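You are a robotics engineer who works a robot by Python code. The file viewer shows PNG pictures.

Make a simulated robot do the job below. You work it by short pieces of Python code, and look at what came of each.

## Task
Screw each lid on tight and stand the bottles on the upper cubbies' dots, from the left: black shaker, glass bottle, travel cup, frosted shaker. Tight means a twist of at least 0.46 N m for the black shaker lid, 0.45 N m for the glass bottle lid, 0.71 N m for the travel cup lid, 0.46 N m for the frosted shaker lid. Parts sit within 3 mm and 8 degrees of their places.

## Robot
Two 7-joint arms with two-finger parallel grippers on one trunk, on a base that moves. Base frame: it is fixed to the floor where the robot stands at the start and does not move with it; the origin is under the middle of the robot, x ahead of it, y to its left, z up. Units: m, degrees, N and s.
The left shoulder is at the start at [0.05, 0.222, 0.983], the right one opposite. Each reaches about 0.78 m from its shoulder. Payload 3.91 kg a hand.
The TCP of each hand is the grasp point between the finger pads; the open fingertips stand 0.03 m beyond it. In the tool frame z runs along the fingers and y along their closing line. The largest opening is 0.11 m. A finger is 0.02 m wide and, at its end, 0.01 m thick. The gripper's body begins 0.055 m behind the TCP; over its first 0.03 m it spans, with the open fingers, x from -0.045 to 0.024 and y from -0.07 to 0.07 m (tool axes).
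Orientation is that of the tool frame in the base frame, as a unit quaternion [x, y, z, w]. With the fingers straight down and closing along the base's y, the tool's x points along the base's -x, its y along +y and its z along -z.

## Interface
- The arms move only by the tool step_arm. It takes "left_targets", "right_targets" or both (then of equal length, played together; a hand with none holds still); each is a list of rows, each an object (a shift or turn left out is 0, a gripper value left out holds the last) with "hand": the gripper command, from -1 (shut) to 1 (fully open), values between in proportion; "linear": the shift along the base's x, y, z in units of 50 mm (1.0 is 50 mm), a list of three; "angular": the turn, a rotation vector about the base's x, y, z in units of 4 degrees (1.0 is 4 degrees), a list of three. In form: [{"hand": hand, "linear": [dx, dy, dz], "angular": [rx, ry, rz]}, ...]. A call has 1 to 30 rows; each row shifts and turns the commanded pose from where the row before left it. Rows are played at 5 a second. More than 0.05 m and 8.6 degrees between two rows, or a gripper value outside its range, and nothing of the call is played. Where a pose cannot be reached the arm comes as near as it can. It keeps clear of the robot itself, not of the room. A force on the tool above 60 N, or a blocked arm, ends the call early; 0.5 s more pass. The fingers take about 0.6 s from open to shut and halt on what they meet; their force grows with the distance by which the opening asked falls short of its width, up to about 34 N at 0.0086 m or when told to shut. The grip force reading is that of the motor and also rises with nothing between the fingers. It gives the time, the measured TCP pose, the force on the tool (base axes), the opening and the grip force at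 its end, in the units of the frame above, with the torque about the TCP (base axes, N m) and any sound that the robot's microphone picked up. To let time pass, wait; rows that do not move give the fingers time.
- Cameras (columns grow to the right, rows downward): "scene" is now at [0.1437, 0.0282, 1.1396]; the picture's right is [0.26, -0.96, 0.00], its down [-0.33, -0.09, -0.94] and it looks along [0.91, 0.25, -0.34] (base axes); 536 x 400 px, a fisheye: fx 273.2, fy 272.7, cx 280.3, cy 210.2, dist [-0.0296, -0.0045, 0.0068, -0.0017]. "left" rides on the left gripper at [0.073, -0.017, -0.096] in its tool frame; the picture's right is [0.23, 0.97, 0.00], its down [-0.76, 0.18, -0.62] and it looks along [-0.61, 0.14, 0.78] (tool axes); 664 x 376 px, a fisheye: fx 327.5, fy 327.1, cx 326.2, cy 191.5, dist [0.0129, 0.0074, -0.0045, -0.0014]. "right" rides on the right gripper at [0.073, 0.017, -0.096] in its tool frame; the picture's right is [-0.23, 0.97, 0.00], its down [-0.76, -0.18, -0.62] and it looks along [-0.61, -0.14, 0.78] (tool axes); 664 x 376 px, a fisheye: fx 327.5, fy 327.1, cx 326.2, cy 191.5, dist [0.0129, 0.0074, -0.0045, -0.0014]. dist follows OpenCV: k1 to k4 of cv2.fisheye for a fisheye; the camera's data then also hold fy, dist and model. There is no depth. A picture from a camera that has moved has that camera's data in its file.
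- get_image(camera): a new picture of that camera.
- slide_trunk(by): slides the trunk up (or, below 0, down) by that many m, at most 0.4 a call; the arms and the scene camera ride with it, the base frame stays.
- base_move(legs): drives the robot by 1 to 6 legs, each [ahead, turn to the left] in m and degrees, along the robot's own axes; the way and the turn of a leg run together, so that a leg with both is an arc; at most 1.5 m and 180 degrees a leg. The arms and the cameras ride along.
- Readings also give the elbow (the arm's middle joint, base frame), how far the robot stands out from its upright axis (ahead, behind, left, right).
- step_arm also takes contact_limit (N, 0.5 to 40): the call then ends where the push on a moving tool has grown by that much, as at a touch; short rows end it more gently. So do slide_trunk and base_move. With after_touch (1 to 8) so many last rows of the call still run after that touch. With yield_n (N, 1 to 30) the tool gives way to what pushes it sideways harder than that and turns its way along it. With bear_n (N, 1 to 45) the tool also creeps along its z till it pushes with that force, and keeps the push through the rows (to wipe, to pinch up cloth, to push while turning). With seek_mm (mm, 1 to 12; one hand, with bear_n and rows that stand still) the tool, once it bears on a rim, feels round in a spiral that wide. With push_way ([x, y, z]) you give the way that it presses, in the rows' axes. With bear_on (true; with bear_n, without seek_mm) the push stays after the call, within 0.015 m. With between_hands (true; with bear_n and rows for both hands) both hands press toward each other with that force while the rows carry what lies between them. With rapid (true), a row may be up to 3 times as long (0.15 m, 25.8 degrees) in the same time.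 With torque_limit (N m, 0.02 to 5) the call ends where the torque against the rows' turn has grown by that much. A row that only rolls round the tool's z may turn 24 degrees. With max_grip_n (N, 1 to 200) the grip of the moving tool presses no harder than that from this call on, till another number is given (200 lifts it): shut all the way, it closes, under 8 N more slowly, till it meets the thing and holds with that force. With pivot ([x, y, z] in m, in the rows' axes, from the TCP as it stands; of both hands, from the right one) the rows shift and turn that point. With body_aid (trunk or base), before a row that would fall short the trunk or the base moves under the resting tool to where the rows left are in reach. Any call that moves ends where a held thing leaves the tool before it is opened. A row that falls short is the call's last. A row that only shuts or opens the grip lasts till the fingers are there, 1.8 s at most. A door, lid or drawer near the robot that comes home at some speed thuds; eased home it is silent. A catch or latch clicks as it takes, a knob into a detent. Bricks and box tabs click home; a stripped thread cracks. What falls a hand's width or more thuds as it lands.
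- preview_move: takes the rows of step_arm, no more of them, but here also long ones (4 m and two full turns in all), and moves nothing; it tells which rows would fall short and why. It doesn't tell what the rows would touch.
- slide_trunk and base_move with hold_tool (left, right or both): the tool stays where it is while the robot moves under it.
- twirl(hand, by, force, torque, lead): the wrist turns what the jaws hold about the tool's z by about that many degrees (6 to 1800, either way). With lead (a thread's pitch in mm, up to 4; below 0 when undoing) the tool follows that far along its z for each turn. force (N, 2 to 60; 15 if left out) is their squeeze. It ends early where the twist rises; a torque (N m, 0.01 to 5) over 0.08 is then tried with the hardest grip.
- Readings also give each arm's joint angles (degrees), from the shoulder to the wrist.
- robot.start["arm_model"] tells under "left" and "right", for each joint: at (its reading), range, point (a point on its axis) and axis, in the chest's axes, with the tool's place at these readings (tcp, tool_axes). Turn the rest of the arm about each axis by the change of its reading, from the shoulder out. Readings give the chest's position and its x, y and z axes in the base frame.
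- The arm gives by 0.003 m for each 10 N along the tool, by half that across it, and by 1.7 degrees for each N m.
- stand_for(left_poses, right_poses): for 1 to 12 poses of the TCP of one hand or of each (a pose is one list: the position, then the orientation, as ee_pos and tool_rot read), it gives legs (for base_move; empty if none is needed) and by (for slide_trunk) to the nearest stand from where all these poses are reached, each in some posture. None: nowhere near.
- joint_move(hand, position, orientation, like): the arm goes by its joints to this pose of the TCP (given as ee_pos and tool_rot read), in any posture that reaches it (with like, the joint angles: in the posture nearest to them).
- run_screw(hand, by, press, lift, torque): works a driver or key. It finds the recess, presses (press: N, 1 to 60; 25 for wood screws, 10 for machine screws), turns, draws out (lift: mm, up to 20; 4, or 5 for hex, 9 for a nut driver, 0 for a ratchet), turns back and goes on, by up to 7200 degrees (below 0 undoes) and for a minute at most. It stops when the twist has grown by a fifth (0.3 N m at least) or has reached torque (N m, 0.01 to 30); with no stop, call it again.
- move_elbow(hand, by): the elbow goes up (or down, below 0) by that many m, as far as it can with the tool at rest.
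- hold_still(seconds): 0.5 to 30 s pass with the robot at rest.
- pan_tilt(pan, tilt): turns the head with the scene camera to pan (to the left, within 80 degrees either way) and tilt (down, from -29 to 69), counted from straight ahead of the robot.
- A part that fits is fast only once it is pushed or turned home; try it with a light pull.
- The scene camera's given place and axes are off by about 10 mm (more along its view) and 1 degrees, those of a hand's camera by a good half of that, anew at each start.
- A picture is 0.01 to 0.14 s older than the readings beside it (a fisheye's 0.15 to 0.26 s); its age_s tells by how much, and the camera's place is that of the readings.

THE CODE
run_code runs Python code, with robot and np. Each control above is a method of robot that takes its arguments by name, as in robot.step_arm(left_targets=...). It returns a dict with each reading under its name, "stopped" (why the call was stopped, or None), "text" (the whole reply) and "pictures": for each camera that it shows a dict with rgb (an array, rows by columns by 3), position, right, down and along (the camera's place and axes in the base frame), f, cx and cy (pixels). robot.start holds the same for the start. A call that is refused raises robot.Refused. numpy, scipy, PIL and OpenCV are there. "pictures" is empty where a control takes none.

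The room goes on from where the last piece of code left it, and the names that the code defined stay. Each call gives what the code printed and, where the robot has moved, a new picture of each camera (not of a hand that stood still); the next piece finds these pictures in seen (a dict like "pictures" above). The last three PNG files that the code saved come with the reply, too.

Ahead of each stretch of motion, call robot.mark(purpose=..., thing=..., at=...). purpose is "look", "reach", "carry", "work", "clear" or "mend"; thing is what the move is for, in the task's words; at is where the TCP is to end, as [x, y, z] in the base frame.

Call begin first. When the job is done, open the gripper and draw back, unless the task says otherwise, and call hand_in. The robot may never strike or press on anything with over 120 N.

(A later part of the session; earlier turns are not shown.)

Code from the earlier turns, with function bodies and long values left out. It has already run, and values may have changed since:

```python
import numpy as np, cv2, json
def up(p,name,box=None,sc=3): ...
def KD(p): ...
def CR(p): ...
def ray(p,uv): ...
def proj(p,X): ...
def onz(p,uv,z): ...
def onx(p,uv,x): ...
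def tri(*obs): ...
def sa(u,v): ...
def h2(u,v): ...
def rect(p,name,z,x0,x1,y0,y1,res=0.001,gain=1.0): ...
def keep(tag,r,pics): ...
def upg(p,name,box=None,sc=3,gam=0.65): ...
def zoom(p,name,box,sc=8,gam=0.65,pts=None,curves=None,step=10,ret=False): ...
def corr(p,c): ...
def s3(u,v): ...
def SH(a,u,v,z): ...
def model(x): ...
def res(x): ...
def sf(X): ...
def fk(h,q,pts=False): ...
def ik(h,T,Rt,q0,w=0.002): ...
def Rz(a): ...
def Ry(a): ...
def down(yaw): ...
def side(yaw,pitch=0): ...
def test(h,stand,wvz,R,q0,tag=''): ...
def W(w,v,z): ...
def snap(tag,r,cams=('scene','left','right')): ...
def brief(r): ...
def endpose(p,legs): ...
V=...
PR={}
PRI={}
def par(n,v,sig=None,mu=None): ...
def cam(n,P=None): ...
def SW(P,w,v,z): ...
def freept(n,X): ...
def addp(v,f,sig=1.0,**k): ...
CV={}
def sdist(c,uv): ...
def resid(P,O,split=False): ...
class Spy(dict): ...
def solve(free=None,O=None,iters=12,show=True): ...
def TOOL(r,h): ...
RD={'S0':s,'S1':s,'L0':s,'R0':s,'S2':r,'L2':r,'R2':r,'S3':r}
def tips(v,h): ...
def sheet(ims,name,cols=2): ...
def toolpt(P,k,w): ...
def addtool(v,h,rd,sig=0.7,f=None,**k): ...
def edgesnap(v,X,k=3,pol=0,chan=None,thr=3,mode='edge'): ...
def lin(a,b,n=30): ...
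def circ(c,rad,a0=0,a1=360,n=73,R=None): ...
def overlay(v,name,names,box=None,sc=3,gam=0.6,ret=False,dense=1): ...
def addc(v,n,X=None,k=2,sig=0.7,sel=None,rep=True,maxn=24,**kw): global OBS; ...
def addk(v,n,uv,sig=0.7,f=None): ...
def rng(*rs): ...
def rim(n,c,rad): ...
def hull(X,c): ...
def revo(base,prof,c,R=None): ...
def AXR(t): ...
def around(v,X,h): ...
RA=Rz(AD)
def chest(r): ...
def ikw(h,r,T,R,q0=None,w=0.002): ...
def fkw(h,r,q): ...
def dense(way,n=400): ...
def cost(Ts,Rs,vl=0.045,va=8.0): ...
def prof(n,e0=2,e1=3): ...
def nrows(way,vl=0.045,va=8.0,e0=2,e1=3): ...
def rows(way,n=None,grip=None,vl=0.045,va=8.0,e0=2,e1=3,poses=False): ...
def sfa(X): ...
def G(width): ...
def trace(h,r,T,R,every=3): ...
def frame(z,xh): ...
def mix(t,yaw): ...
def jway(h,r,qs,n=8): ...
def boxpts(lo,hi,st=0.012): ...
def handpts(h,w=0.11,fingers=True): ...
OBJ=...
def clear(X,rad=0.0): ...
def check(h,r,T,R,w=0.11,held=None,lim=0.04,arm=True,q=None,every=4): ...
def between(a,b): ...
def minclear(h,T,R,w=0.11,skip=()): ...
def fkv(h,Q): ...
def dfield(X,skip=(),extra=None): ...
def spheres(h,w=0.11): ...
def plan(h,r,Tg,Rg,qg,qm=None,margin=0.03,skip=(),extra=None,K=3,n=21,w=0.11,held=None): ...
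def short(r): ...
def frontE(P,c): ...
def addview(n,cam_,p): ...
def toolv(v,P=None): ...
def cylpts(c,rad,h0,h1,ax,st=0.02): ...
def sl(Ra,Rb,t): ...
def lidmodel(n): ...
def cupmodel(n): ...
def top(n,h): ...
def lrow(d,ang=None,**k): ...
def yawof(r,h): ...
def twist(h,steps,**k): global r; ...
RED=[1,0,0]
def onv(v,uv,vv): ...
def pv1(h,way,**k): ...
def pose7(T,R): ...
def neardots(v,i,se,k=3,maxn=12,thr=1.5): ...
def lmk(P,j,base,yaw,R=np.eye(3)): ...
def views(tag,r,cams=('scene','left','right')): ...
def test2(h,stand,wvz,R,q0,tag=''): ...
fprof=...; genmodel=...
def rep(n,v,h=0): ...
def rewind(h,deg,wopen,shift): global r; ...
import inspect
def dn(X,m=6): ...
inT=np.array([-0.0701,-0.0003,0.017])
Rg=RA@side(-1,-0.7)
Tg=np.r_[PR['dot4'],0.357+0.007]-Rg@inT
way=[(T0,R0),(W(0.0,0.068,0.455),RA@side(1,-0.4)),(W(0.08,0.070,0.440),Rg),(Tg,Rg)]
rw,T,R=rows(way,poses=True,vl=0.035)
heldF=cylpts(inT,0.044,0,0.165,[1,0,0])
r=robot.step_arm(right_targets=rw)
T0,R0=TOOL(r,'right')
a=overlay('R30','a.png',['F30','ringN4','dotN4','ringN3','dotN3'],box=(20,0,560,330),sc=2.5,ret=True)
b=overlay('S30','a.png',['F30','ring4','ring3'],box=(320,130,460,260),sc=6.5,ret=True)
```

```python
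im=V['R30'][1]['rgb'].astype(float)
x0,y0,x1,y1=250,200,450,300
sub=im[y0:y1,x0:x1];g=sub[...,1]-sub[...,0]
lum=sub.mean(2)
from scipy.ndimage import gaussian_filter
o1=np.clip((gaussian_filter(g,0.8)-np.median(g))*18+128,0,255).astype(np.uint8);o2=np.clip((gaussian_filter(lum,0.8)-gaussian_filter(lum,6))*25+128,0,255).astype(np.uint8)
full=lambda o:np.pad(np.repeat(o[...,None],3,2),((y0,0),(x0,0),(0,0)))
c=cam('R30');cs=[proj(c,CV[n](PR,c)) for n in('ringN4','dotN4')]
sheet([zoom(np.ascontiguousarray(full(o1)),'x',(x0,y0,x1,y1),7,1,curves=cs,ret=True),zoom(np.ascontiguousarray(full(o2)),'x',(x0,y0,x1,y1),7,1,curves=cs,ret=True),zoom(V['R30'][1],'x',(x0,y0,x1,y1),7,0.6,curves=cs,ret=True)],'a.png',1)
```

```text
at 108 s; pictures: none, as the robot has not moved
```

View /workdir/runs/start0/a.png

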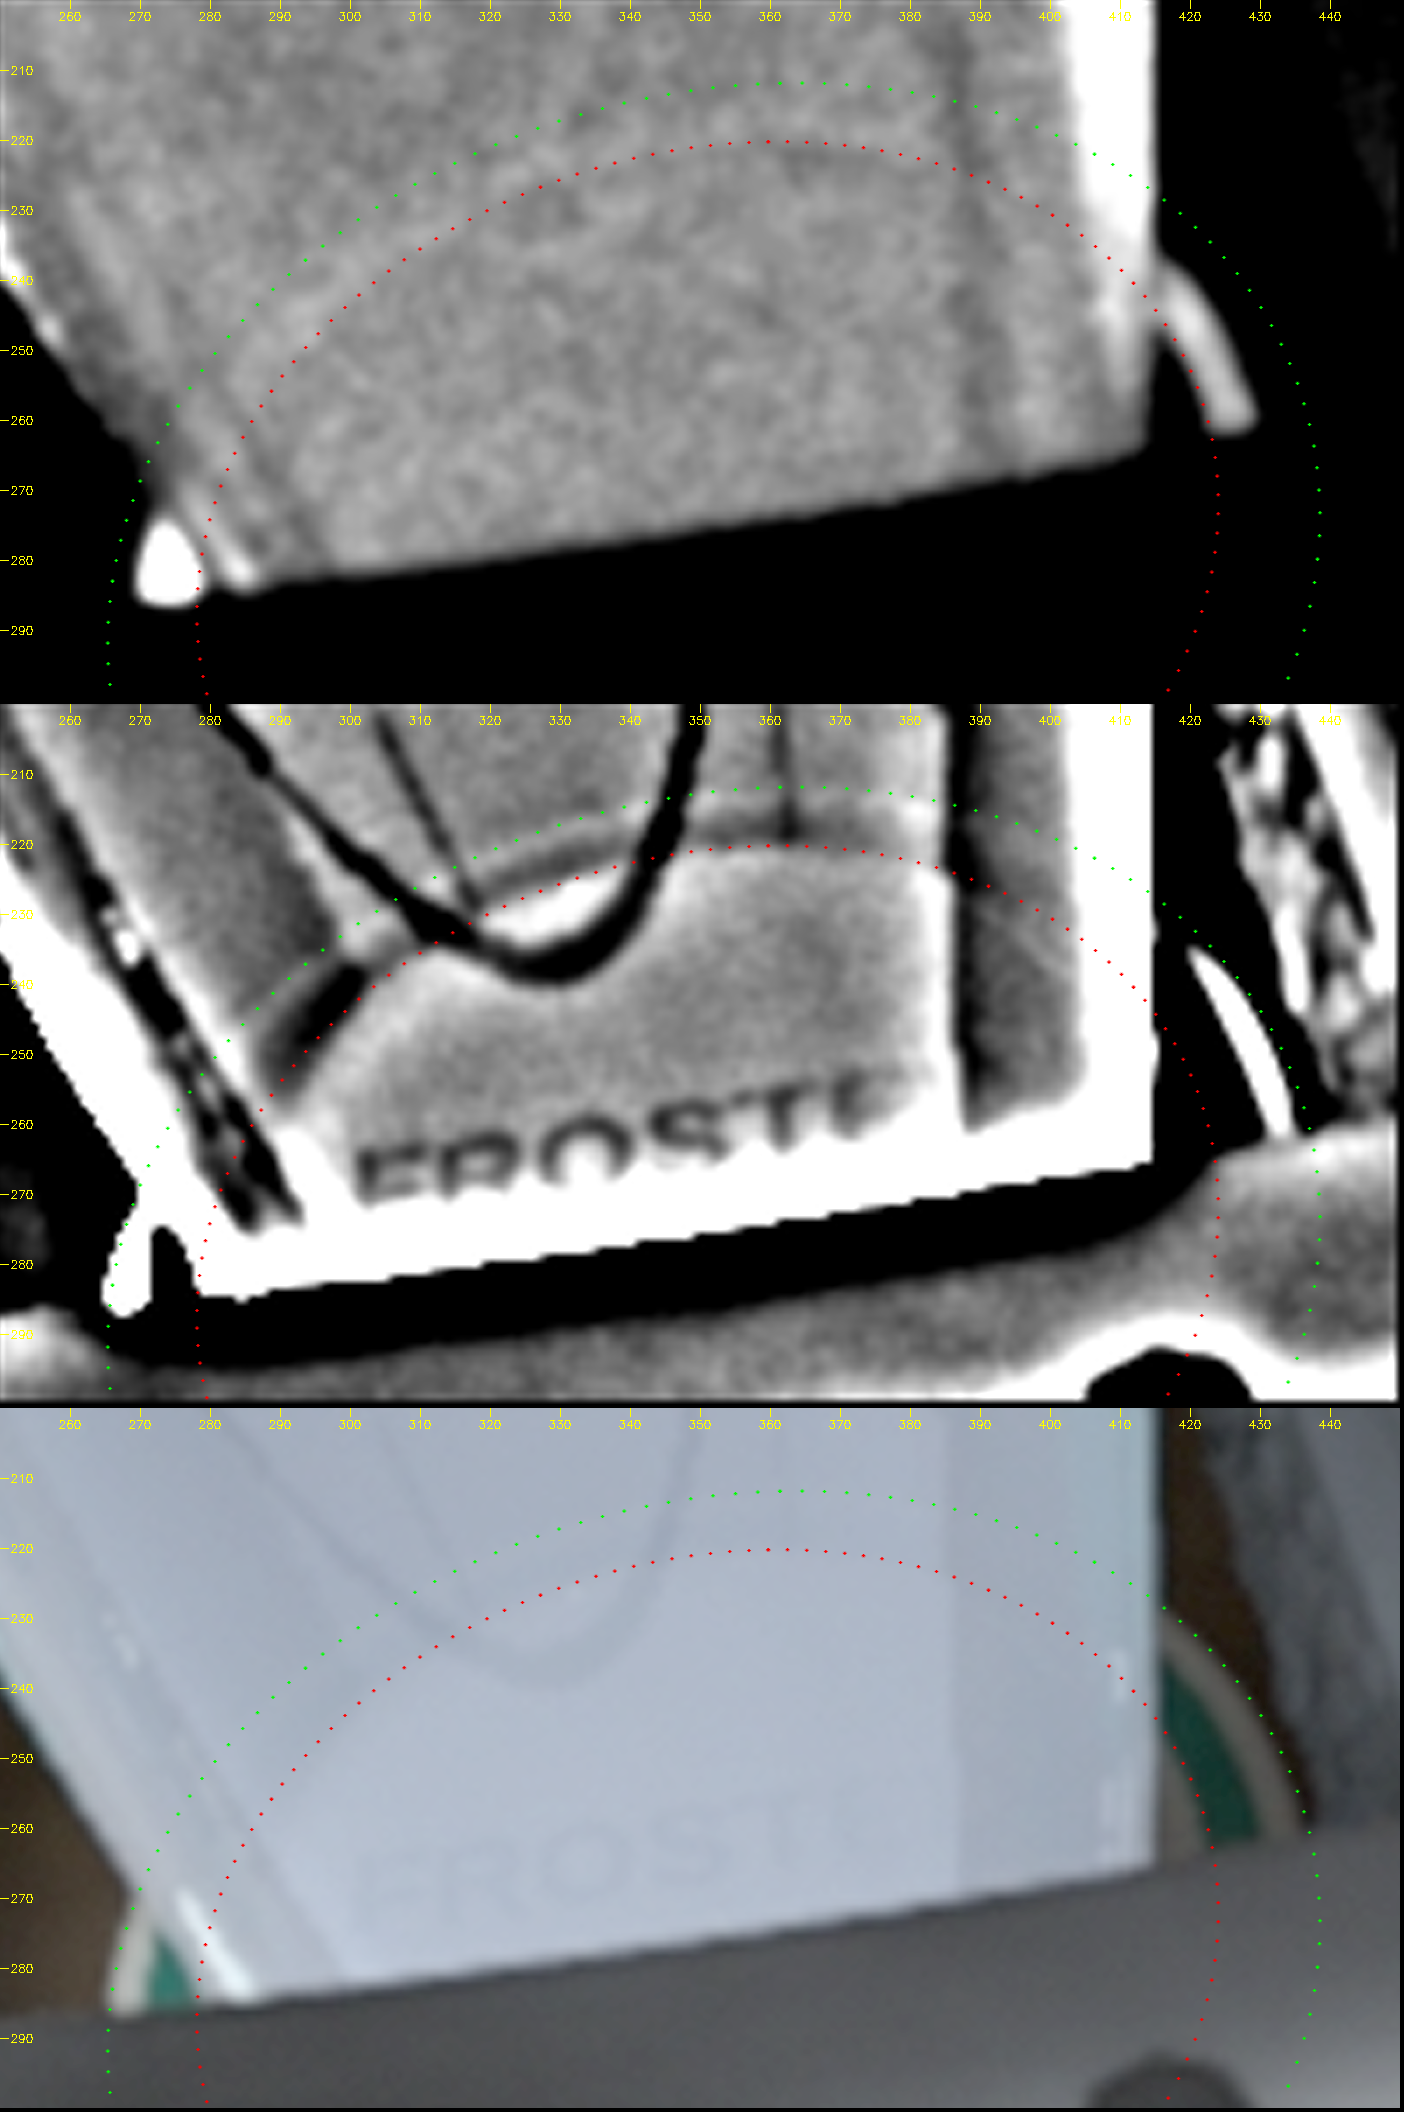

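```python
Tv,Rv=toolv('R30');PR['F30']=np.r_[Tv+Rv@inT,0,0];PRI['F30']=(PR['F30'].copy(),np.array([.001,.001,.0005,.006,.006]))
CV['F30l']=lambda P,c:circ(P['F30'][:3]+AXR(P['F30'][3:])[:,2]*P['hA'][0],P['lidA'][2],n=181,R=AXR(P['F30'][3:]))
v,n='R30','F30'
print(addc(v,n,X=dn(CV[n](PR,cam(v))),k=4,sel=lambda x,y:((x<290)&(y>160)&(y<262))|((x>400)&(y>95)&(y<255)),maxn=30))
print(addc(v,n+'l',k=4,sel=lambda x,y:(y>150-(x-200)*0.32)&(x>215)&(x<405),maxn=20))
neardots('R30','4',lambda x,y:((x>418)&(y<259))|((x<280)&(y>277)&(y<284))|((x>350)&(x<382)&(y>217)&(y<226)),k=2,thr=0.4)
solve(['F30','v_R30'],show=['F30','v_R30']);rep('F30','R30',0.127)
print('off',(RA.T@np.r_[PR['F30'][:2]-PR['dot4'],0]).round(4),PR['F30'][2])
```

```text
30
20
v_R30 [ 0.0004  0.0006 -0.0003  0.0003 -0.0001 -0.    ] +- [1.5 1.6 1.7 0.3 0.3 0.4]
F30 [0.6679 0.2296 0.3624 0.0023 0.0038] +- [0.4 0.2 0.3 2.4 3.8]
rms 0.38 74
F30 base [0.1542 0.069  0.3624] top [0.1546 0.0686 0.4894] tilt deg [ 0.2 -0.2] in tool [-0.07   -0.0002  0.0164] [1.    0.002 0.015]
off [-0.0009 -0.0009  0.    ] 0.3623984048119197
at 108 s; pictures: none, as the robot has not moved
```

```python
rw=[lrow(RA@[0.0009,0.0008,-0.002]),lrow([0,0,-0.002])]+[lrow([0,0,-0.001])]*5
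r=robot.step_arm(right_targets=rw,contact_limit=2.5);short(r);views(31,r,('scene','right'))
```

```text
t 110.2 stopped: stopped in row 7 (right hand): the force on the tool changed by as much as was asked; the commanded pose now lies on the row's line, as far along as the tool got
left [-0.2597  0.4852  0.7108] z [ 0.002  0.001 -1.   ] x [-0.63  -0.777 -0.002] w 0.1103 g 0.0 F [0.8, 0.8, -0.4] M [-0.02, -0.04, 0.0] 
   q [106.3, 47.6, -81.9, 114.5, 108.7, -103.3, 106.0] elb [-0.433  0.704  0.828]
right [0.1384 0.0694 0.4267] z [ 1.    -0.019  0.011] x [-0.011  0.     1.   ] w 0.0748 g 33.9 F [0.3, -0.7, 0.1] M [-0.05, -0.03, -0.02] 
   q [51.0, 33.0, -90.9, 54.9, -49.0, -54.8, -42.7] elb [-0.234 -0.065  0.598]
  >> right joints allow a turn about the tool's z of: [220.0, -140.0]
  >> stopped in row 7 (right hand): the force on the tool changed by as much as was asked; the commanded pose now lies on the row's line, as far along as the tool got
at 110 s; pictures: scene, right
```

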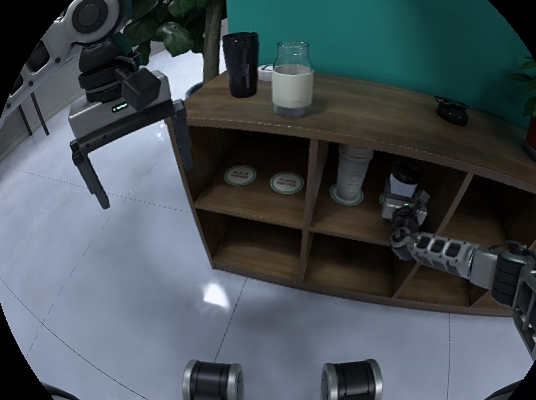

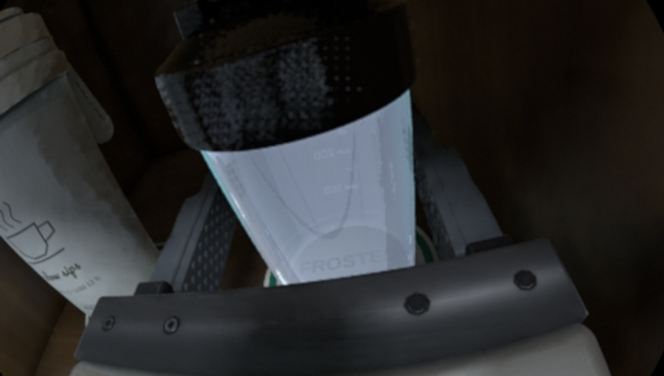

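```python
def fitF(tag):
    v,n='R%s'%tag,'F%s'%tag
    Tv,Rv=toolv(v);PR[n]=np.r_[Tv+Rv@inT,0,0];PRI[n]=(PR[n].copy(),np.array([.001,.001,.0005,.006,.006]));genmodel(n,fprof)
    CV[n+'l']=lambda P,c:circ(P[n][:3]+AXR(P[n][3:])[:,2]*P['hA'][0],P['lidA'][2],n=181,R=AXR(P[n][3:]))
    addc(v,n,X=dn(CV[n](PR,cam(v))),k=4,sel=lambda x,y:((x<290)&(y>160)&(y<258))|((x>400)&(y>95)&(y<255)),maxn=30)
    addc(v,n+'l',k=4,sel=lambda x,y:(y>150-(x-200)*0.32)&(x>215)&(x<405),maxn=20)
    neardots(v,'4',lambda x,y:((x>418)&(y<259))|((x<280)&(y>275)&(y<284)),k=3,thr=1)
    solve([n,'v_'+v],show=[n,'v_'+v]);rep(n,v,0.127)
    print('off',(RA.T@np.r_[PR[n][:2]-PR['dot4'],0]).round(4),PR[n][2])
fitF(31)
overlay('R31','a.png',['F31','ringN4','dotN4'],box=(230,190,460,300),sc=6)
```

```text
v_R31 [-0.0001 -0.0004  0.     -0.0003  0.0002  0.0001] +- [1.6 1.6 1.7 0.3 0.3 0.4]
F31 [0.6695 0.2308 0.3581 0.0017 0.0024] +- [0.5 0.2 0.3 2.4 3.8]
rms 0.49 74
F31 base [0.156  0.0697 0.3581] top [0.1563 0.0694 0.4851] tilt deg [ 0.1 -0.1] in tool [-0.07   -0.0003  0.0165] [1.    0.002 0.015]
off [ 0.001  -0.0001  0.    ] 0.3581113288784559
at 110 s; pictures: a.png
```

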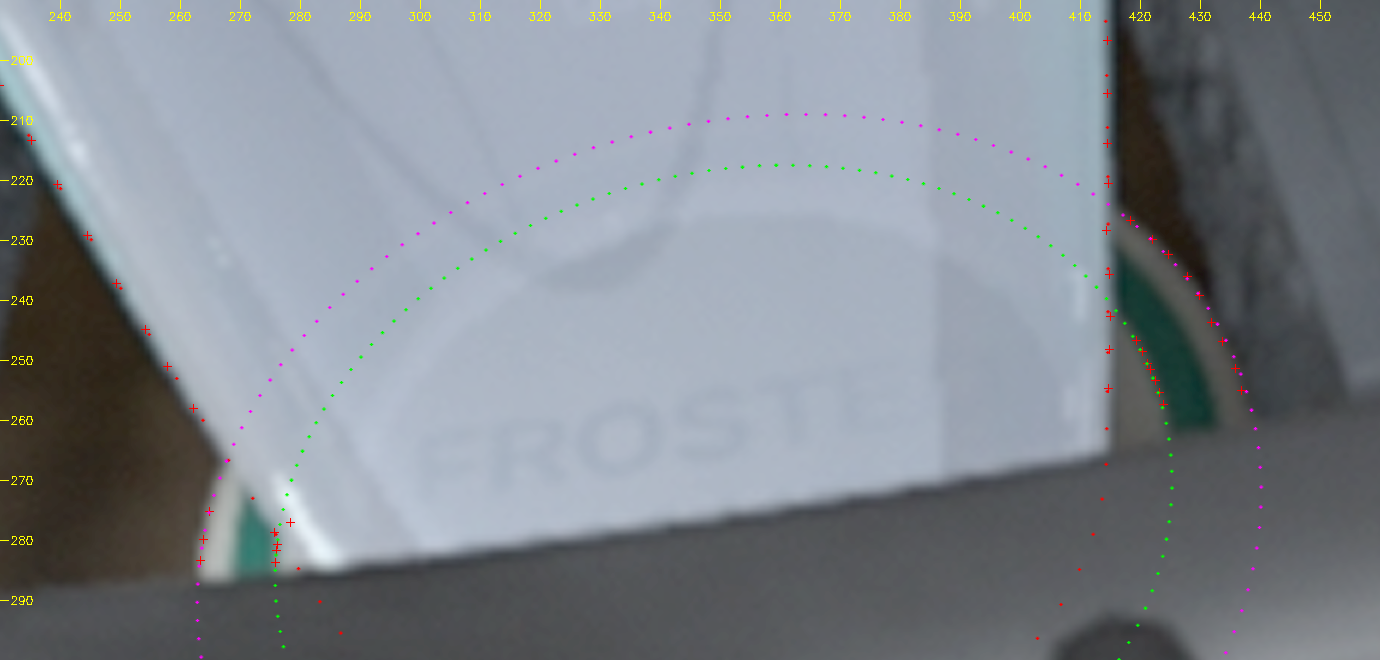

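View /workdir/runs/start0/a.png

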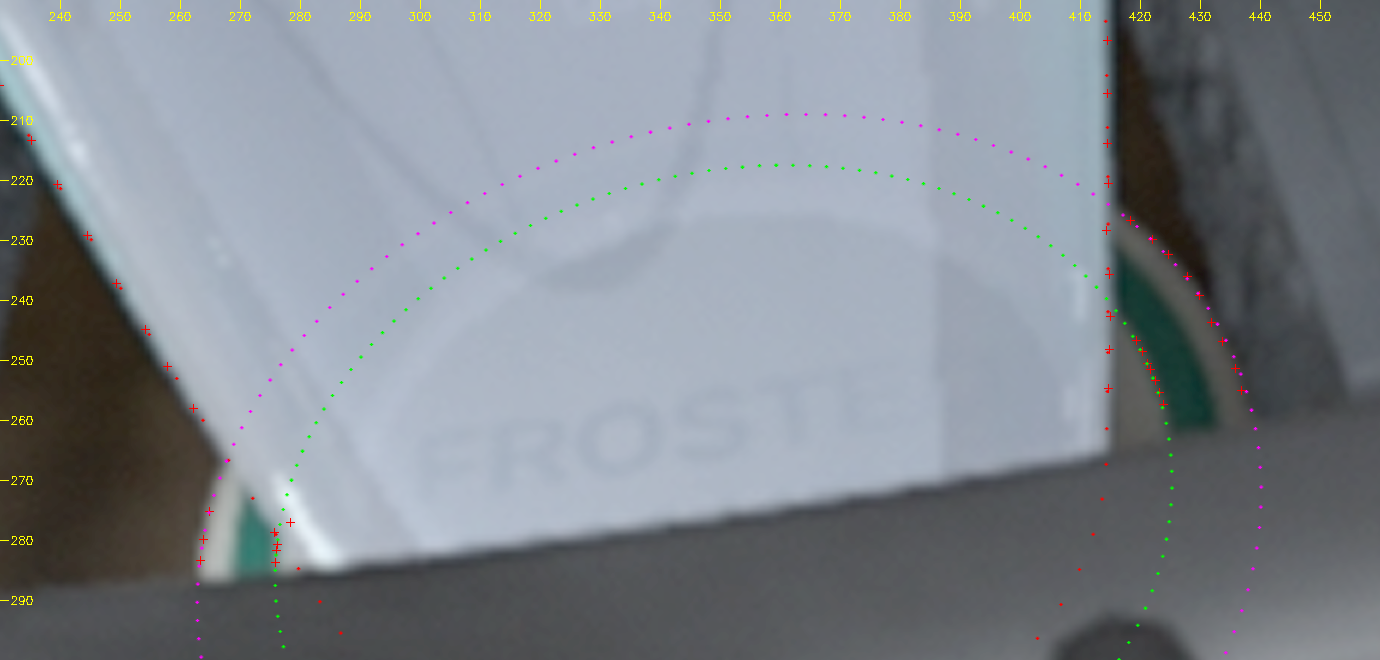

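```python
print(robot.start['stands out'],robot.start['left_ee_pos'])
last=None
for k,x in RD.items():
    s=(tuple(np.round(sfa(x['chest position']),2)),round(x['robot x, y, heading'][2]-13.35))
    if s!=last: print(k,s,x['stands out'],x['head pan, tilt'])
    last=s
qL=np.array(r['left_joint angles']);qR=np.array([44.8,50,-103.7,123.2,-60.8,-71.1,-69.6])
for st in [(0.333,0.20,0.98,-25),(0.333,0.15,0.98,-20),(0.333,0.12,0.95,-10),(0.333,0.08,0.95,0)]:
    for yaw in (90,-90):
        test2('left',st,(0.226,-0.027,0.669),down(yaw),qL,'lidB %d'%yaw)
    for yaw in (45,60): test2('right',st,(0.143-0.012*np.cos(np.radians(yaw)),0.509-0.012*np.sin(np.radians(yaw)),0.70),side(yaw),qR,'black %d'%yaw)
    test2('left',st,(0.143,0.509,0.81),down(90),qL,'cap')
    print()
```

```text
[0.443, 0.293, 0.57, 0.391] [0.3582, 0.3545, 0.938]
S0 ((np.float64(-0.55), np.float64(-0.0), np.float64(0.98)), -13) [0.443, 0.293, 0.57, 0.391] [15.2, 19.7]
S2 ((np.float64(-0.34), np.float64(0.2), np.float64(0.98)), 0) [0.443, 0.293, 0.569, 0.391] [-0.1, 44.9]
S10 ((np.float64(-0.34), np.float64(0.2), np.float64(0.99)), 0) [0.425, 0.293, 0.474, 0.417] [-0.1, 44.9]
S11 ((np.float64(-0.49), np.float64(0.2), np.float64(0.87)), 0) [0.425, 0.293, 0.474, 0.417] [-0.1, 44.9]
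S13 ((np.float64(-0.49), np.float64(0.2), np.float64(0.76)), 0) [0.437, 0.293, 0.474, 0.537] [-0.1, 44.9]
S17 ((np.float64(-0.49), np.float64(0.2), np.float64(0.98)), 0) [0.425, 0.293, 0.474, 0.578] [-0.1, 44.9]
S18 ((np.float64(-0.34), np.float64(0.19), np.float64(0.98)), -7) [0.425, 0.293, 0.474, 0.579] [-0.1, 44.9]
S26 ((np.float64(-0.34), np.float64(0.19), np.float64(0.99)), -7) [0.47, 0.293, 0.304, 0.472] [-0.1, 44.9]
S28 ((np.float64(-0.57), np.float64(0.22), np.float64(0.99)), 15) [0.442, 0.293, 0.492, 0.502] [-0.1, 44.9]
S29 ((np.float64(-0.57), np.float64(0.22), np.float64(0.77)), 15) [0.461, 0.293, 0.491, 0.538] [-0.1, 44.9]
S30 ((np.float64(-0.57), np.float64(0.22), np.float64(0.76)), 15) [0.687, 0.293, 0.491, 0.431] [-0.1, 44.9]
lidB 90 (0.333, 0.2, 0.98, -25) [ 77. -15. -86.   8.  81. -78. 138.] err 8.7 elbow [0.02 0.18 0.92] wrist rob [ 0.59  0.03 -0.12]
lidB -90 (0.333, 0.2, 0.98, -25) [ 77. -15. -87.   8.  82. -78. -42.] err 8.7 elbow [0.02 0.18 0.92] wrist rob [ 0.59  0.03 -0.12]
black 45 (0.333, 0.2, 0.98, -25) [ 34. -23. -90.  61. -70. -15. -75.] err 95.0 elbow [-0.19  0.04  0.76] wrist rob [ 0.23  0.2  -0.26]
black 60 (0.333, 0.2, 0.98, -25) [  40.  -23.  -90.   57.   32.    6. -171.] err 91.1 elbow [-0.17  0.03  0.78] wrist rob [ 0.27  0.19 -0.26]
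cap (0.333, 0.2, 0.98, -25) [ 98. 101. -93. 112.  91. -95. 126.] err 0.0 elbow [-0.1   0.66  0.97] wrist rob [0.3  0.48 0.02]

lidB 90 (0.333, 0.15, 0.98, -20) [ 77. -10. -87.  20.  80. -80. 140.] err 0.0 elbow [0.03 0.18 0.91] wrist rob [ 0.59  0.02 -0.12]
lidB -90 (0.333, 0.15, 0.98, -20) [ 77. -10. -87.  20.  80. -80. -40.] err 0.0 elbow [0.03 0.18 0.91] wrist rob [ 0.59  0.02 -0.12]
black 45 (0.333, 0.15, 0.98, -20) [ 36. -23. -90.  61. -64. -18. -78.] err 119.8 elbow [-0.17 -0.    0.77] wrist rob [ 0.24  0.2  -0.26]
black 60 (0.333, 0.15, 0.98, -20) [  41.  -23.  -90.   57. -108.   -6.  -30.] err 112.7 elbow [-0.15 -0.01  0.78] wrist rob [ 0.27  0.19 -0.25]
cap (0.333, 0.15, 0.98, -20) [ 97.  96. -93. 104.  90. -94. 118.] err 0.0 elbow [-0.12  0.63  0.98] wrist rob [0.32 0.5  0.02]

lidB 90 (0.333, 0.12, 0.95, -10) [ 80. -23. -84.   8.  78. -81. 131.] err 9.5 elbow [-0.01  0.15  0.9 ] wrist rob [ 0.57 -0.04 -0.09]
lidB -90 (0.333, 0.12, 0.95, -10) [ 80. -23. -84.   8.  79. -81. -49.] err 9.5 elbow [-0.01  0.15  0.9 ] wrist rob [ 0.57 -0.04 -0.09]
black 45 (0.333, 0.12, 0.95, -10) [ 45. -23. -90.  59. -53. -25. -79.] err 103.0 elbow [-0.11 -0.01  0.76] wrist rob [ 0.28  0.19 -0.23]
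black 60 (0.333, 0.12, 0.95, -10) [ 49. -23. -90.  54. -76. -11. -53.] err 90.5 elbow [-0.1  -0.01  0.78] wrist rob [ 0.32  0.19 -0.23]
cap (0.333, 0.12, 0.95, -10) [ 97.  80. -89.  94.  92. -98. 113.] err 0.0 elbow [-0.13  0.6   0.96] wrist rob [0.4  0.47 0.05]

lidB 90 (0.333, 0.08, 0.95, 0) [ 80. -23. -90.  19.  83. -80. 132.] err 24.4 elbow [-0.02  0.17  0.9 ] wrist rob [ 0.54 -0.09 -0.09]
lidB -90 (0.333, 0.08, 0.95, 0) [ 80. -23. -90.  19.  83. -80. -48.] err 24.4 elbow [-0.02  0.17  0.9 ] wrist rob [ 0.54 -0.09 -0.09]
black 45 (0.333, 0.08, 0.95, 0) [ 50. -23. -90.  53. -50. -30. -76.] err 96.4 elbow [-0.08 -0.01  0.78] wrist rob [ 0.32  0.19 -0.23]
black 60 (0.333, 0.08, 0.95, 0) [ 54. -23. -90.  48. -70. -16. -54.] err 80.7 elbow [-0.07 -0.01  0.79] wrist rob [ 0.35  0.18 -0.23]
cap (0.333, 0.08, 0.95, 0) [ 95.  65. -88.  79.  91. -97. 105.] err 0.0 elbow [-0.14  0.56  0.96] wrist rob [0.48 0.43 0.05]
at 110 s; pictures: none, as the robot has not moved
```

```python
print([k for k in V if k[0]=='S'])
ims=[zoom(V[v][1],'x',(0,0,400,300),2.4,0.6,ret=True,step=50) for v in ('S0','S1','S2','S17','S28','S29')]
sheet(ims,'a.png',2)
```

```text
['S0', 'S1', 'S2', 'S3', 'S4', 'S5', 'S6', 'S7', 'S8', 'S9', 'S10', 'S11', 'S12', 'S13', 'S14', 'S16', 'S17', 'S18', 'S19', 'S20', 'S21', 'S22', 'S23', 'S24', 'S25', 'S26', 'S27', 'S28', 'S29', 'S30', 'S31']
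at 110 s; pictures: none, as the robot has not moved
```

View /workdir/runs/start0/a.png

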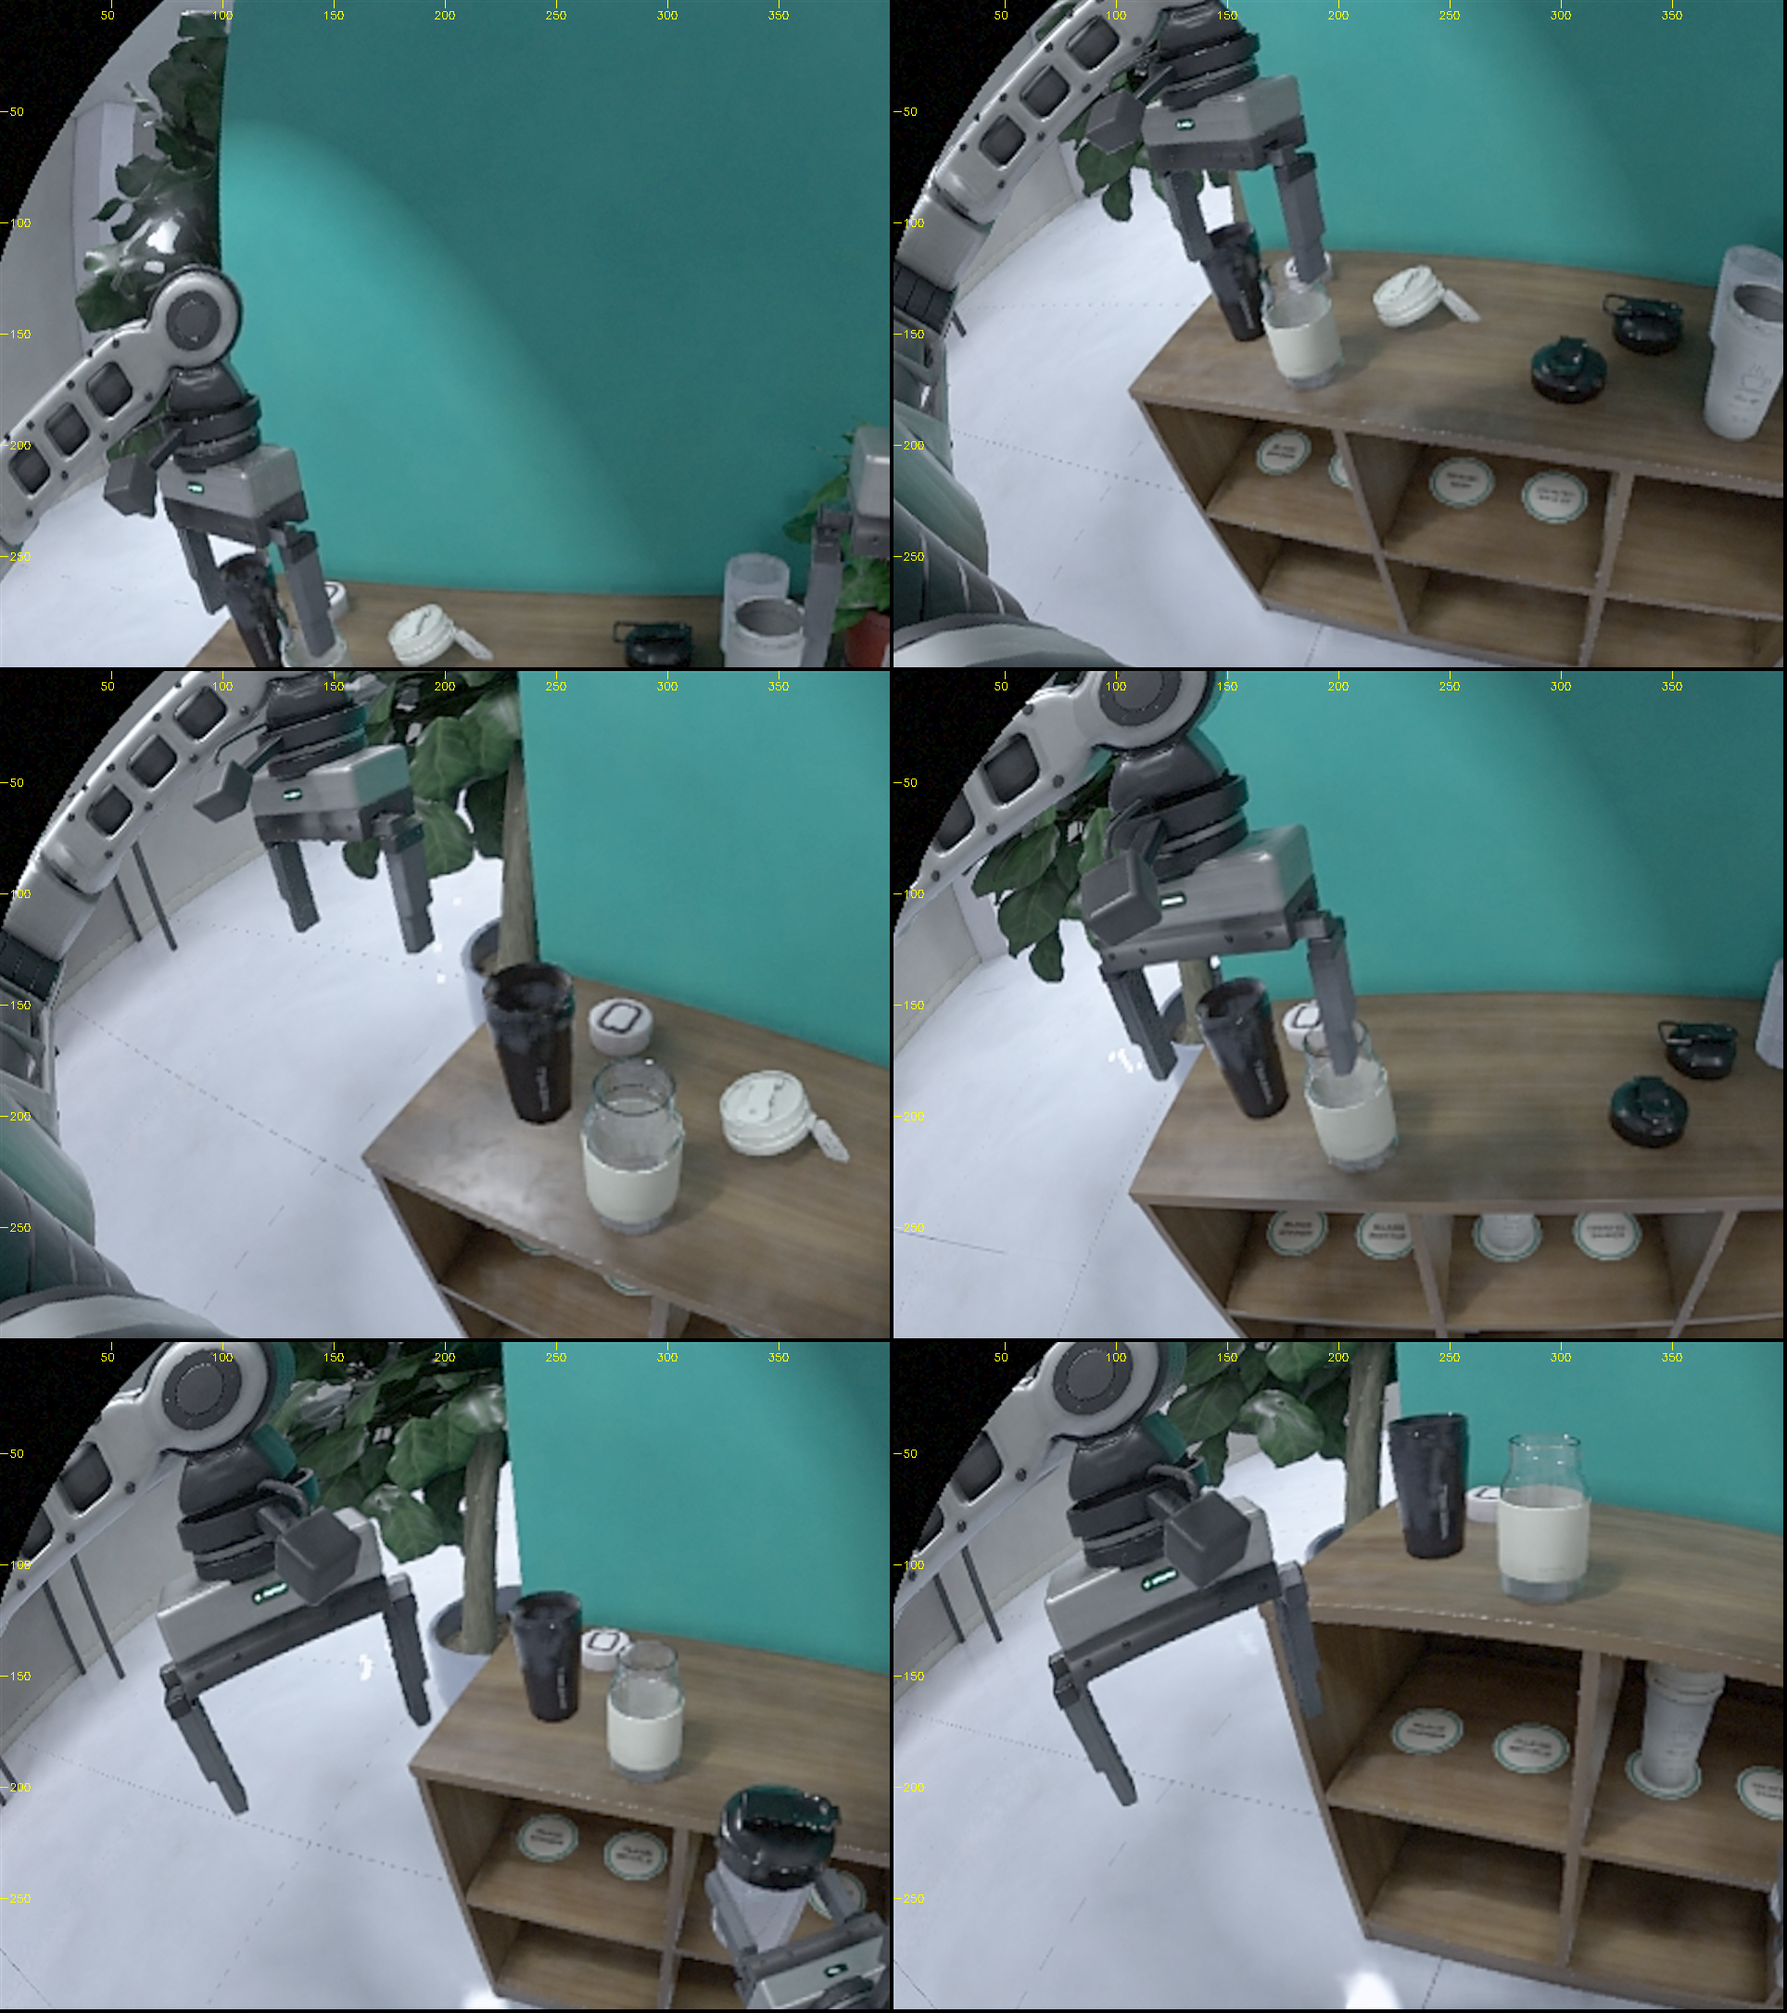

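```python
for obs in ([('S28',(181,99)),('S29',(190,54)),('S2',(190,93))],[('S28',(190,62)),('S29',(196,18))],[('S17',(70,140)),('S1',(101,99))]):
    X,e=tri(*[(cam(v),uv) for v,uv in obs]);print(sfa(X).round(2),e)
qL=np.array(r['left_joint angles']);qR=np.array([44.8,50,-103.7,123.2,-60.8,-71.1,-69.6])
g=sfa(np.r_[PR['glassr'][:2],0]);print(g,sfa(np.r_[PR['lidS'][:2],0]))
for st in [(0.333,0.233,0.98,-10),(0.333,0.26,0.98,-5),(0.333,0.30,0.98,0),(0.333,0.24,0.98,0)]:
    for yaw in (60,90,115): test2('left',st,(0.282,0.483,0.669),down(yaw),qL,'lidS %d'%yaw)
    for yaw in (35,45,55): test2('right',st,(g[0]-0.012*np.cos(np.radians(yaw)),g[1]-0.012*np.sin(np.radians(yaw)),0.70),side(yaw),qR,'glass %d'%yaw)
    test2('left',st,(g[0],g[1],0.81),down(115),qL,'cap')
    print()
```

```text
[0.46 0.91 0.69] [array([5.8, 0.7]), array([-11. ,  -3.7]), array([5.1, 3.4])]
[0.65 0.96 0.81] [array([5.3, 0.1]), array([-5.6, -0.2])]
[0.6  1.25 0.61] [array([ 0. , -0.2]), array([-0.1,  0.2])]
[0.0714 0.372  0.    ] [0.2817 0.4822 0.    ]
lidS 60 (0.333, 0.233, 0.98, -10) [ 76.  40. -88.  53.  86. -78.  83.] err 0.0 elbow [0.02 0.58 0.92] wrist rob [ 0.56  0.35 -0.12]
lidS 90 (0.333, 0.233, 0.98, -10) [ 76.  40. -88.  53.  86. -78. 113.] err 0.0 elbow [0.02 0.58 0.92] wrist rob [ 0.56  0.35 -0.12]
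lidS 115 (0.333, 0.233, 0.98, -10) [ 76.  40. -88.  53.  86. -78. 138.] err 0.0 elbow [0.02 0.58 0.92] wrist rob [ 0.56  0.35 -0.12]
glass 35 (0.333, 0.233, 0.98, -10) [ 42.   3. -99.  91. -56. -51. -80.] err 0.0 elbow [-0.13 -0.03  0.75] wrist rob [ 0.23  0.06 -0.28]
glass 45 (0.333, 0.233, 0.98, -10) [ 42.   7. -96.  91. -60. -37. -75.] err 0.0 elbow [-0.13 -0.05  0.76] wrist rob [ 0.26  0.04 -0.28]
glass 55 (0.333, 0.233, 0.98, -10) [  50.    9. -101.   90.  -70.  -29.  -59.] err 0.0 elbow [-0.11 -0.06  0.78] wrist rob [ 0.29  0.02 -0.28]
cap (0.333, 0.233, 0.98, -10) [ 139.   38. -147.  116.  121.  -58.  172.] err 22.0 elbow [-0.05  0.59  1.15] wrist rob [0.39 0.22 0.03]

lidS 60 (0.333, 0.26, 0.98, -5) [ 76.  27. -87.  43.  84. -79.  82.] err 0.0 elbow [0.01 0.57 0.92] wrist rob [ 0.59  0.28 -0.12]
lidS 90 (0.333, 0.26, 0.98, -5) [ 76.  27. -87.  43.  84. -79. 112.] err 0.0 elbow [0.01 0.57 0.92] wrist rob [ 0.59  0.28 -0.12]
lidS 115 (0.333, 0.26, 0.98, -5) [ 76.  27. -87.  43.  84. -79. 137.] err 0.0 elbow [0.01 0.57 0.92] wrist rob [ 0.59  0.28 -0.12]
glass 35 (0.333, 0.26, 0.98, -5) [  43.   12. -100.   98.  -56.  -55.  -79.] err 0.0 elbow [-0.11 -0.03  0.76] wrist rob [ 0.24  0.02 -0.28]
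glass 45 (0.333, 0.26, 0.98, -5) [  47.   16. -101.   99.  -60.  -44.  -71.] err 0.0 elbow [-0.1  -0.05  0.78] wrist rob [ 0.26 -0.01 -0.28]
glass 55 (0.333, 0.26, 0.98, -5) [  55.   18. -107.   97.  -68.  -37.  -55.] err 0.0 elbow [-0.08 -0.06  0.81] wrist rob [ 0.29 -0.03 -0.28]
cap (0.333, 0.26, 0.98, -5) [ 138.   21. -147.  113.  130.  -50.  172.] err 5.8 elbow [-0.06  0.56  1.18] wrist rob [0.4  0.15 0.02]

lidS 60 (0.333, 0.3, 0.98, 0) [ 77.   9. -86.  27.  83. -79.  78.] err 0.0 elbow [0.01 0.55 0.91] wrist rob [ 0.61  0.18 -0.12]
lidS 90 (0.333, 0.3, 0.98, 0) [ 77.   9. -86.  27.  83. -79. 108.] err 0.0 elbow [0.01 0.55 0.91] wrist rob [ 0.61  0.18 -0.12]
lidS 115 (0.333, 0.3, 0.98, 0) [ 77.   9. -86.  27.  83. -79. 133.] err 0.0 elbow [0.01 0.55 0.91] wrist rob [ 0.61  0.18 -0.12]
glass 35 (0.333, 0.3, 0.98, 0) [  46.   23. -104.  107.  -57.  -61.  -74.] err 0.0 elbow [-0.08 -0.02  0.78] wrist rob [ 0.24 -0.04 -0.28]
glass 45 (0.333, 0.3, 0.98, 0) [  51.   27. -106.  107.  -62.  -50.  -66.] err 0.0 elbow [-0.07 -0.04  0.8 ] wrist rob [ 0.26 -0.07 -0.28]
glass 55 (0.333, 0.3, 0.98, 0) [  57.   29. -110.  105.  -71.  -41.  -52.] err 0.0 elbow [-0.06 -0.05  0.83] wrist rob [ 0.29 -0.09 -0.28]
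cap (0.333, 0.3, 0.98, 0) [ 135.    8. -142.  106.  136.  -49.  172.] err 0.0 elbow [-0.06  0.55  1.18] wrist rob [0.4  0.07 0.02]

lidS 60 (0.333, 0.24, 0.98, 0) [ 77.  16. -86.  28.  84. -79.  72.] err 0.0 elbow [0.   0.52 0.92] wrist rob [ 0.61  0.24 -0.12]
lidS 90 (0.333, 0.24, 0.98, 0) [ 77.  16. -86.  28.  84. -79. 102.] err 0.0 elbow [0.   0.52 0.92] wrist rob [ 0.61  0.24 -0.12]
lidS 115 (0.333, 0.24, 0.98, 0) [ 77.  16. -86.  28.  84. -79. 127.] err 0.0 elbow [0.   0.52 0.92] wrist rob [ 0.61  0.24 -0.12]
glass 35 (0.333, 0.24, 0.98, 0) [  45.   12. -102.   98.  -53.  -62.  -78.] err 0.0 elbow [-0.08 -0.02  0.77] wrist rob [ 0.24  0.02 -0.28]
glass 45 (0.333, 0.24, 0.98, 0) [ 44.  17. -97.  99. -59. -46. -75.] err 0.0 elbow [-0.08 -0.05  0.77] wrist rob [ 0.26 -0.01 -0.28]
glass 55 (0.333, 0.24, 0.98, 0) [  54.   19. -106.   98.  -64.  -40.  -60.] err 0.0 elbow [-0.05 -0.06  0.81] wrist rob [ 0.29 -0.03 -0.28]
cap (0.333, 0.24, 0.98, 0) [ 134.   22. -142.  111.  126.  -53.  172.] err 0.0 elbow [-0.07  0.56  1.16] wrist rob [0.4  0.13 0.02]
at 110 s; pictures: none, as the robot has not moved
```

```python
OBJ['frostD']=(PR['dot4'].copy(),0.042,0.36,0.525)
T0,R0=TOOL(r,'right');z=R0[:,2]
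way=[(T0,R0),(T0-z*0.06+[0,0,0.002],R0),(W(0.0,0.074,0.46),RA@side(1)),(W(-0.095,0.075,0.52),RA@side(8))]
rw,T,R=rows(way,poses=True,e1=2);print(len(rw))
check('right',r,T,R,0.096)
print(robot.preview_move(right_targets=rw)['text'])
```

```text
8
0 [0.138 0.069 0.427] [ 51.  33. -91.  55. -49. -55. -43.] e0 elb [-0.23 -0.07  0.6 ]
4 [0.015 0.074 0.452] [ 43.  49. -90.  94. -48. -72. -57.] e0 elb [-0.27 -0.15  0.61]
8 [-0.095  0.075  0.52 ] [ 38.  65. -92. 125. -54. -79. -66.] e0 elb [-0.31 -0.21  0.65]
right {('hand', 'frostD'): (0.005, 0), ('hand', 'floor'): (0.02, 0), ('hand', 'div2'): (0.013, 1), ('arm', 'floor'): (0.037, 0)}
every row is in reach
at 110 s; pictures: scene
```

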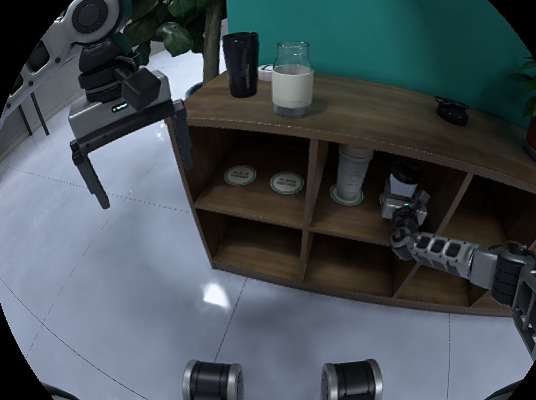

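```python
robot.mark(purpose='clear',thing='frosted shaker',at=[float(a) for a in way[-1][0]])
r=robot.step_arm(right_targets=[{'hand':G(0.096)}]+rw);short(r);views(32,r,('scene','right'))
PR['F32']=PR['F31'].copy();genmodel('F32',fprof)
a=overlay('R32','a.png',['F32','ringN4','dotN4','ringN3','dotN3'],box=(170,20,450,230),sc=4.5,ret=True)
b=overlay('S32','a.png',['F32','ring4','ring3'],box=(320,130,460,240),sc=8,ret=True)
sheet([a,b],'a.png')
```

```text
t 112.8 stopped: None
left [-0.2597  0.4852  0.7109] z [ 0.002  0.001 -1.   ] x [-0.63  -0.777 -0.002] w 0.1103 g 0.0 F [0.1, 0.4, -0.2] M [0.04, 0.0, 0.03] 
   q [106.3, 47.6, -81.9, 114.5, 108.7, -103.3, 106.0] elb [-0.433  0.704  0.828]
right [-0.0956  0.0736  0.52  ] z [ 0.99   0.143 -0.004] x [ 0.004 -0.002  1.   ] w 0.0958 g 0.0 F [0.3, 0.0, -0.3] M [0.01, 0.04, 0.01] 
   q [40.7, 65.3, -94.4, 125.5, -53.3, -80.0, -64.8] elb [-0.307 -0.207  0.654]
  >> right joints allow a turn about the tool's z of: [320.0, -110.0]
at 113 s; pictures: scene, right
```

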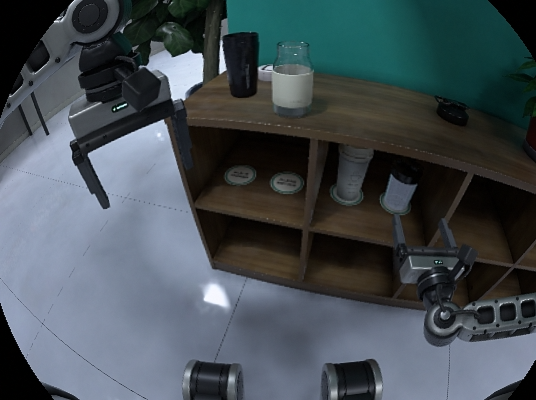

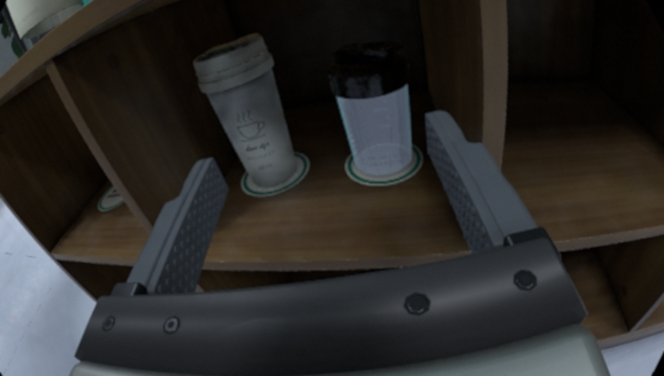

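```python
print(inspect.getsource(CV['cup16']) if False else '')
v='R32'
neardots(v,'4',lambda x,y:(y>165)|(x>415),k=2,thr=1,maxn=18);neardots(v,'3',lambda x,y:(y>185)|(x>298),k=2,thr=1,maxn=18)
PRI['F32']=(PR['F32'].copy(),np.array([.004,.004,.0004,.001,.001]));PRI['F32'][0][2:]=[0.3578,0,0]
CV['F32l']=lambda P,c:circ(P['F32'][:3]+AXR(P['F32'][3:])[:,2]*P['hA'][0],P['lidA'][2],n=181,R=AXR(P['F32'][3:]))
solve(['v_R32'],show=['v_R32'])
addc(v,'F32',X=dn(CV['F32'](PR,cam(v))),k=2,sel=lambda x,y:(y>100)&(y<150),maxn=24)
addc(v,'F32l',k=2,sel=lambda x,y:(y>97-(x-335)*0.2)&(x>342)&(x<404),maxn=12)
addc(v,'cup16',X=dn(CV['cup16'](PR,cam(v))),k=2,sel=lambda x,y:((y>100)&(y<150))|(y>176),maxn=30)
solve(['F32','cup16','v_R32'],show=['F32','cup16','v_R32'])
for n,d in(('F32','dot4'),('cup16','dot3')): print(n,'off',(RA.T@np.r_[PR[n][:2]-PR[d],0]).round(4))
overlay('R32','a.png',['F32','F32l','cup16','ringN4','ringN3'],box=(185,30,440,210),sc=6.5,gam=0.5)
```

```text
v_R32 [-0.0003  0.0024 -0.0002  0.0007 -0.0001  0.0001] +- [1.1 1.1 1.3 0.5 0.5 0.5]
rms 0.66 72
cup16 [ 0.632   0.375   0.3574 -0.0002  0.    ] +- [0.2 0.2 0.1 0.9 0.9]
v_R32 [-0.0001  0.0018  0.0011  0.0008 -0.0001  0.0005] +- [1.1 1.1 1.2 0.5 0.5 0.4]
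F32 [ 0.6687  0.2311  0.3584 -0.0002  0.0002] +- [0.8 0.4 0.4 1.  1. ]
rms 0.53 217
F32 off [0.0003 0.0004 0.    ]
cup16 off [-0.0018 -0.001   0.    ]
at 113 s; pictures: a.png
```

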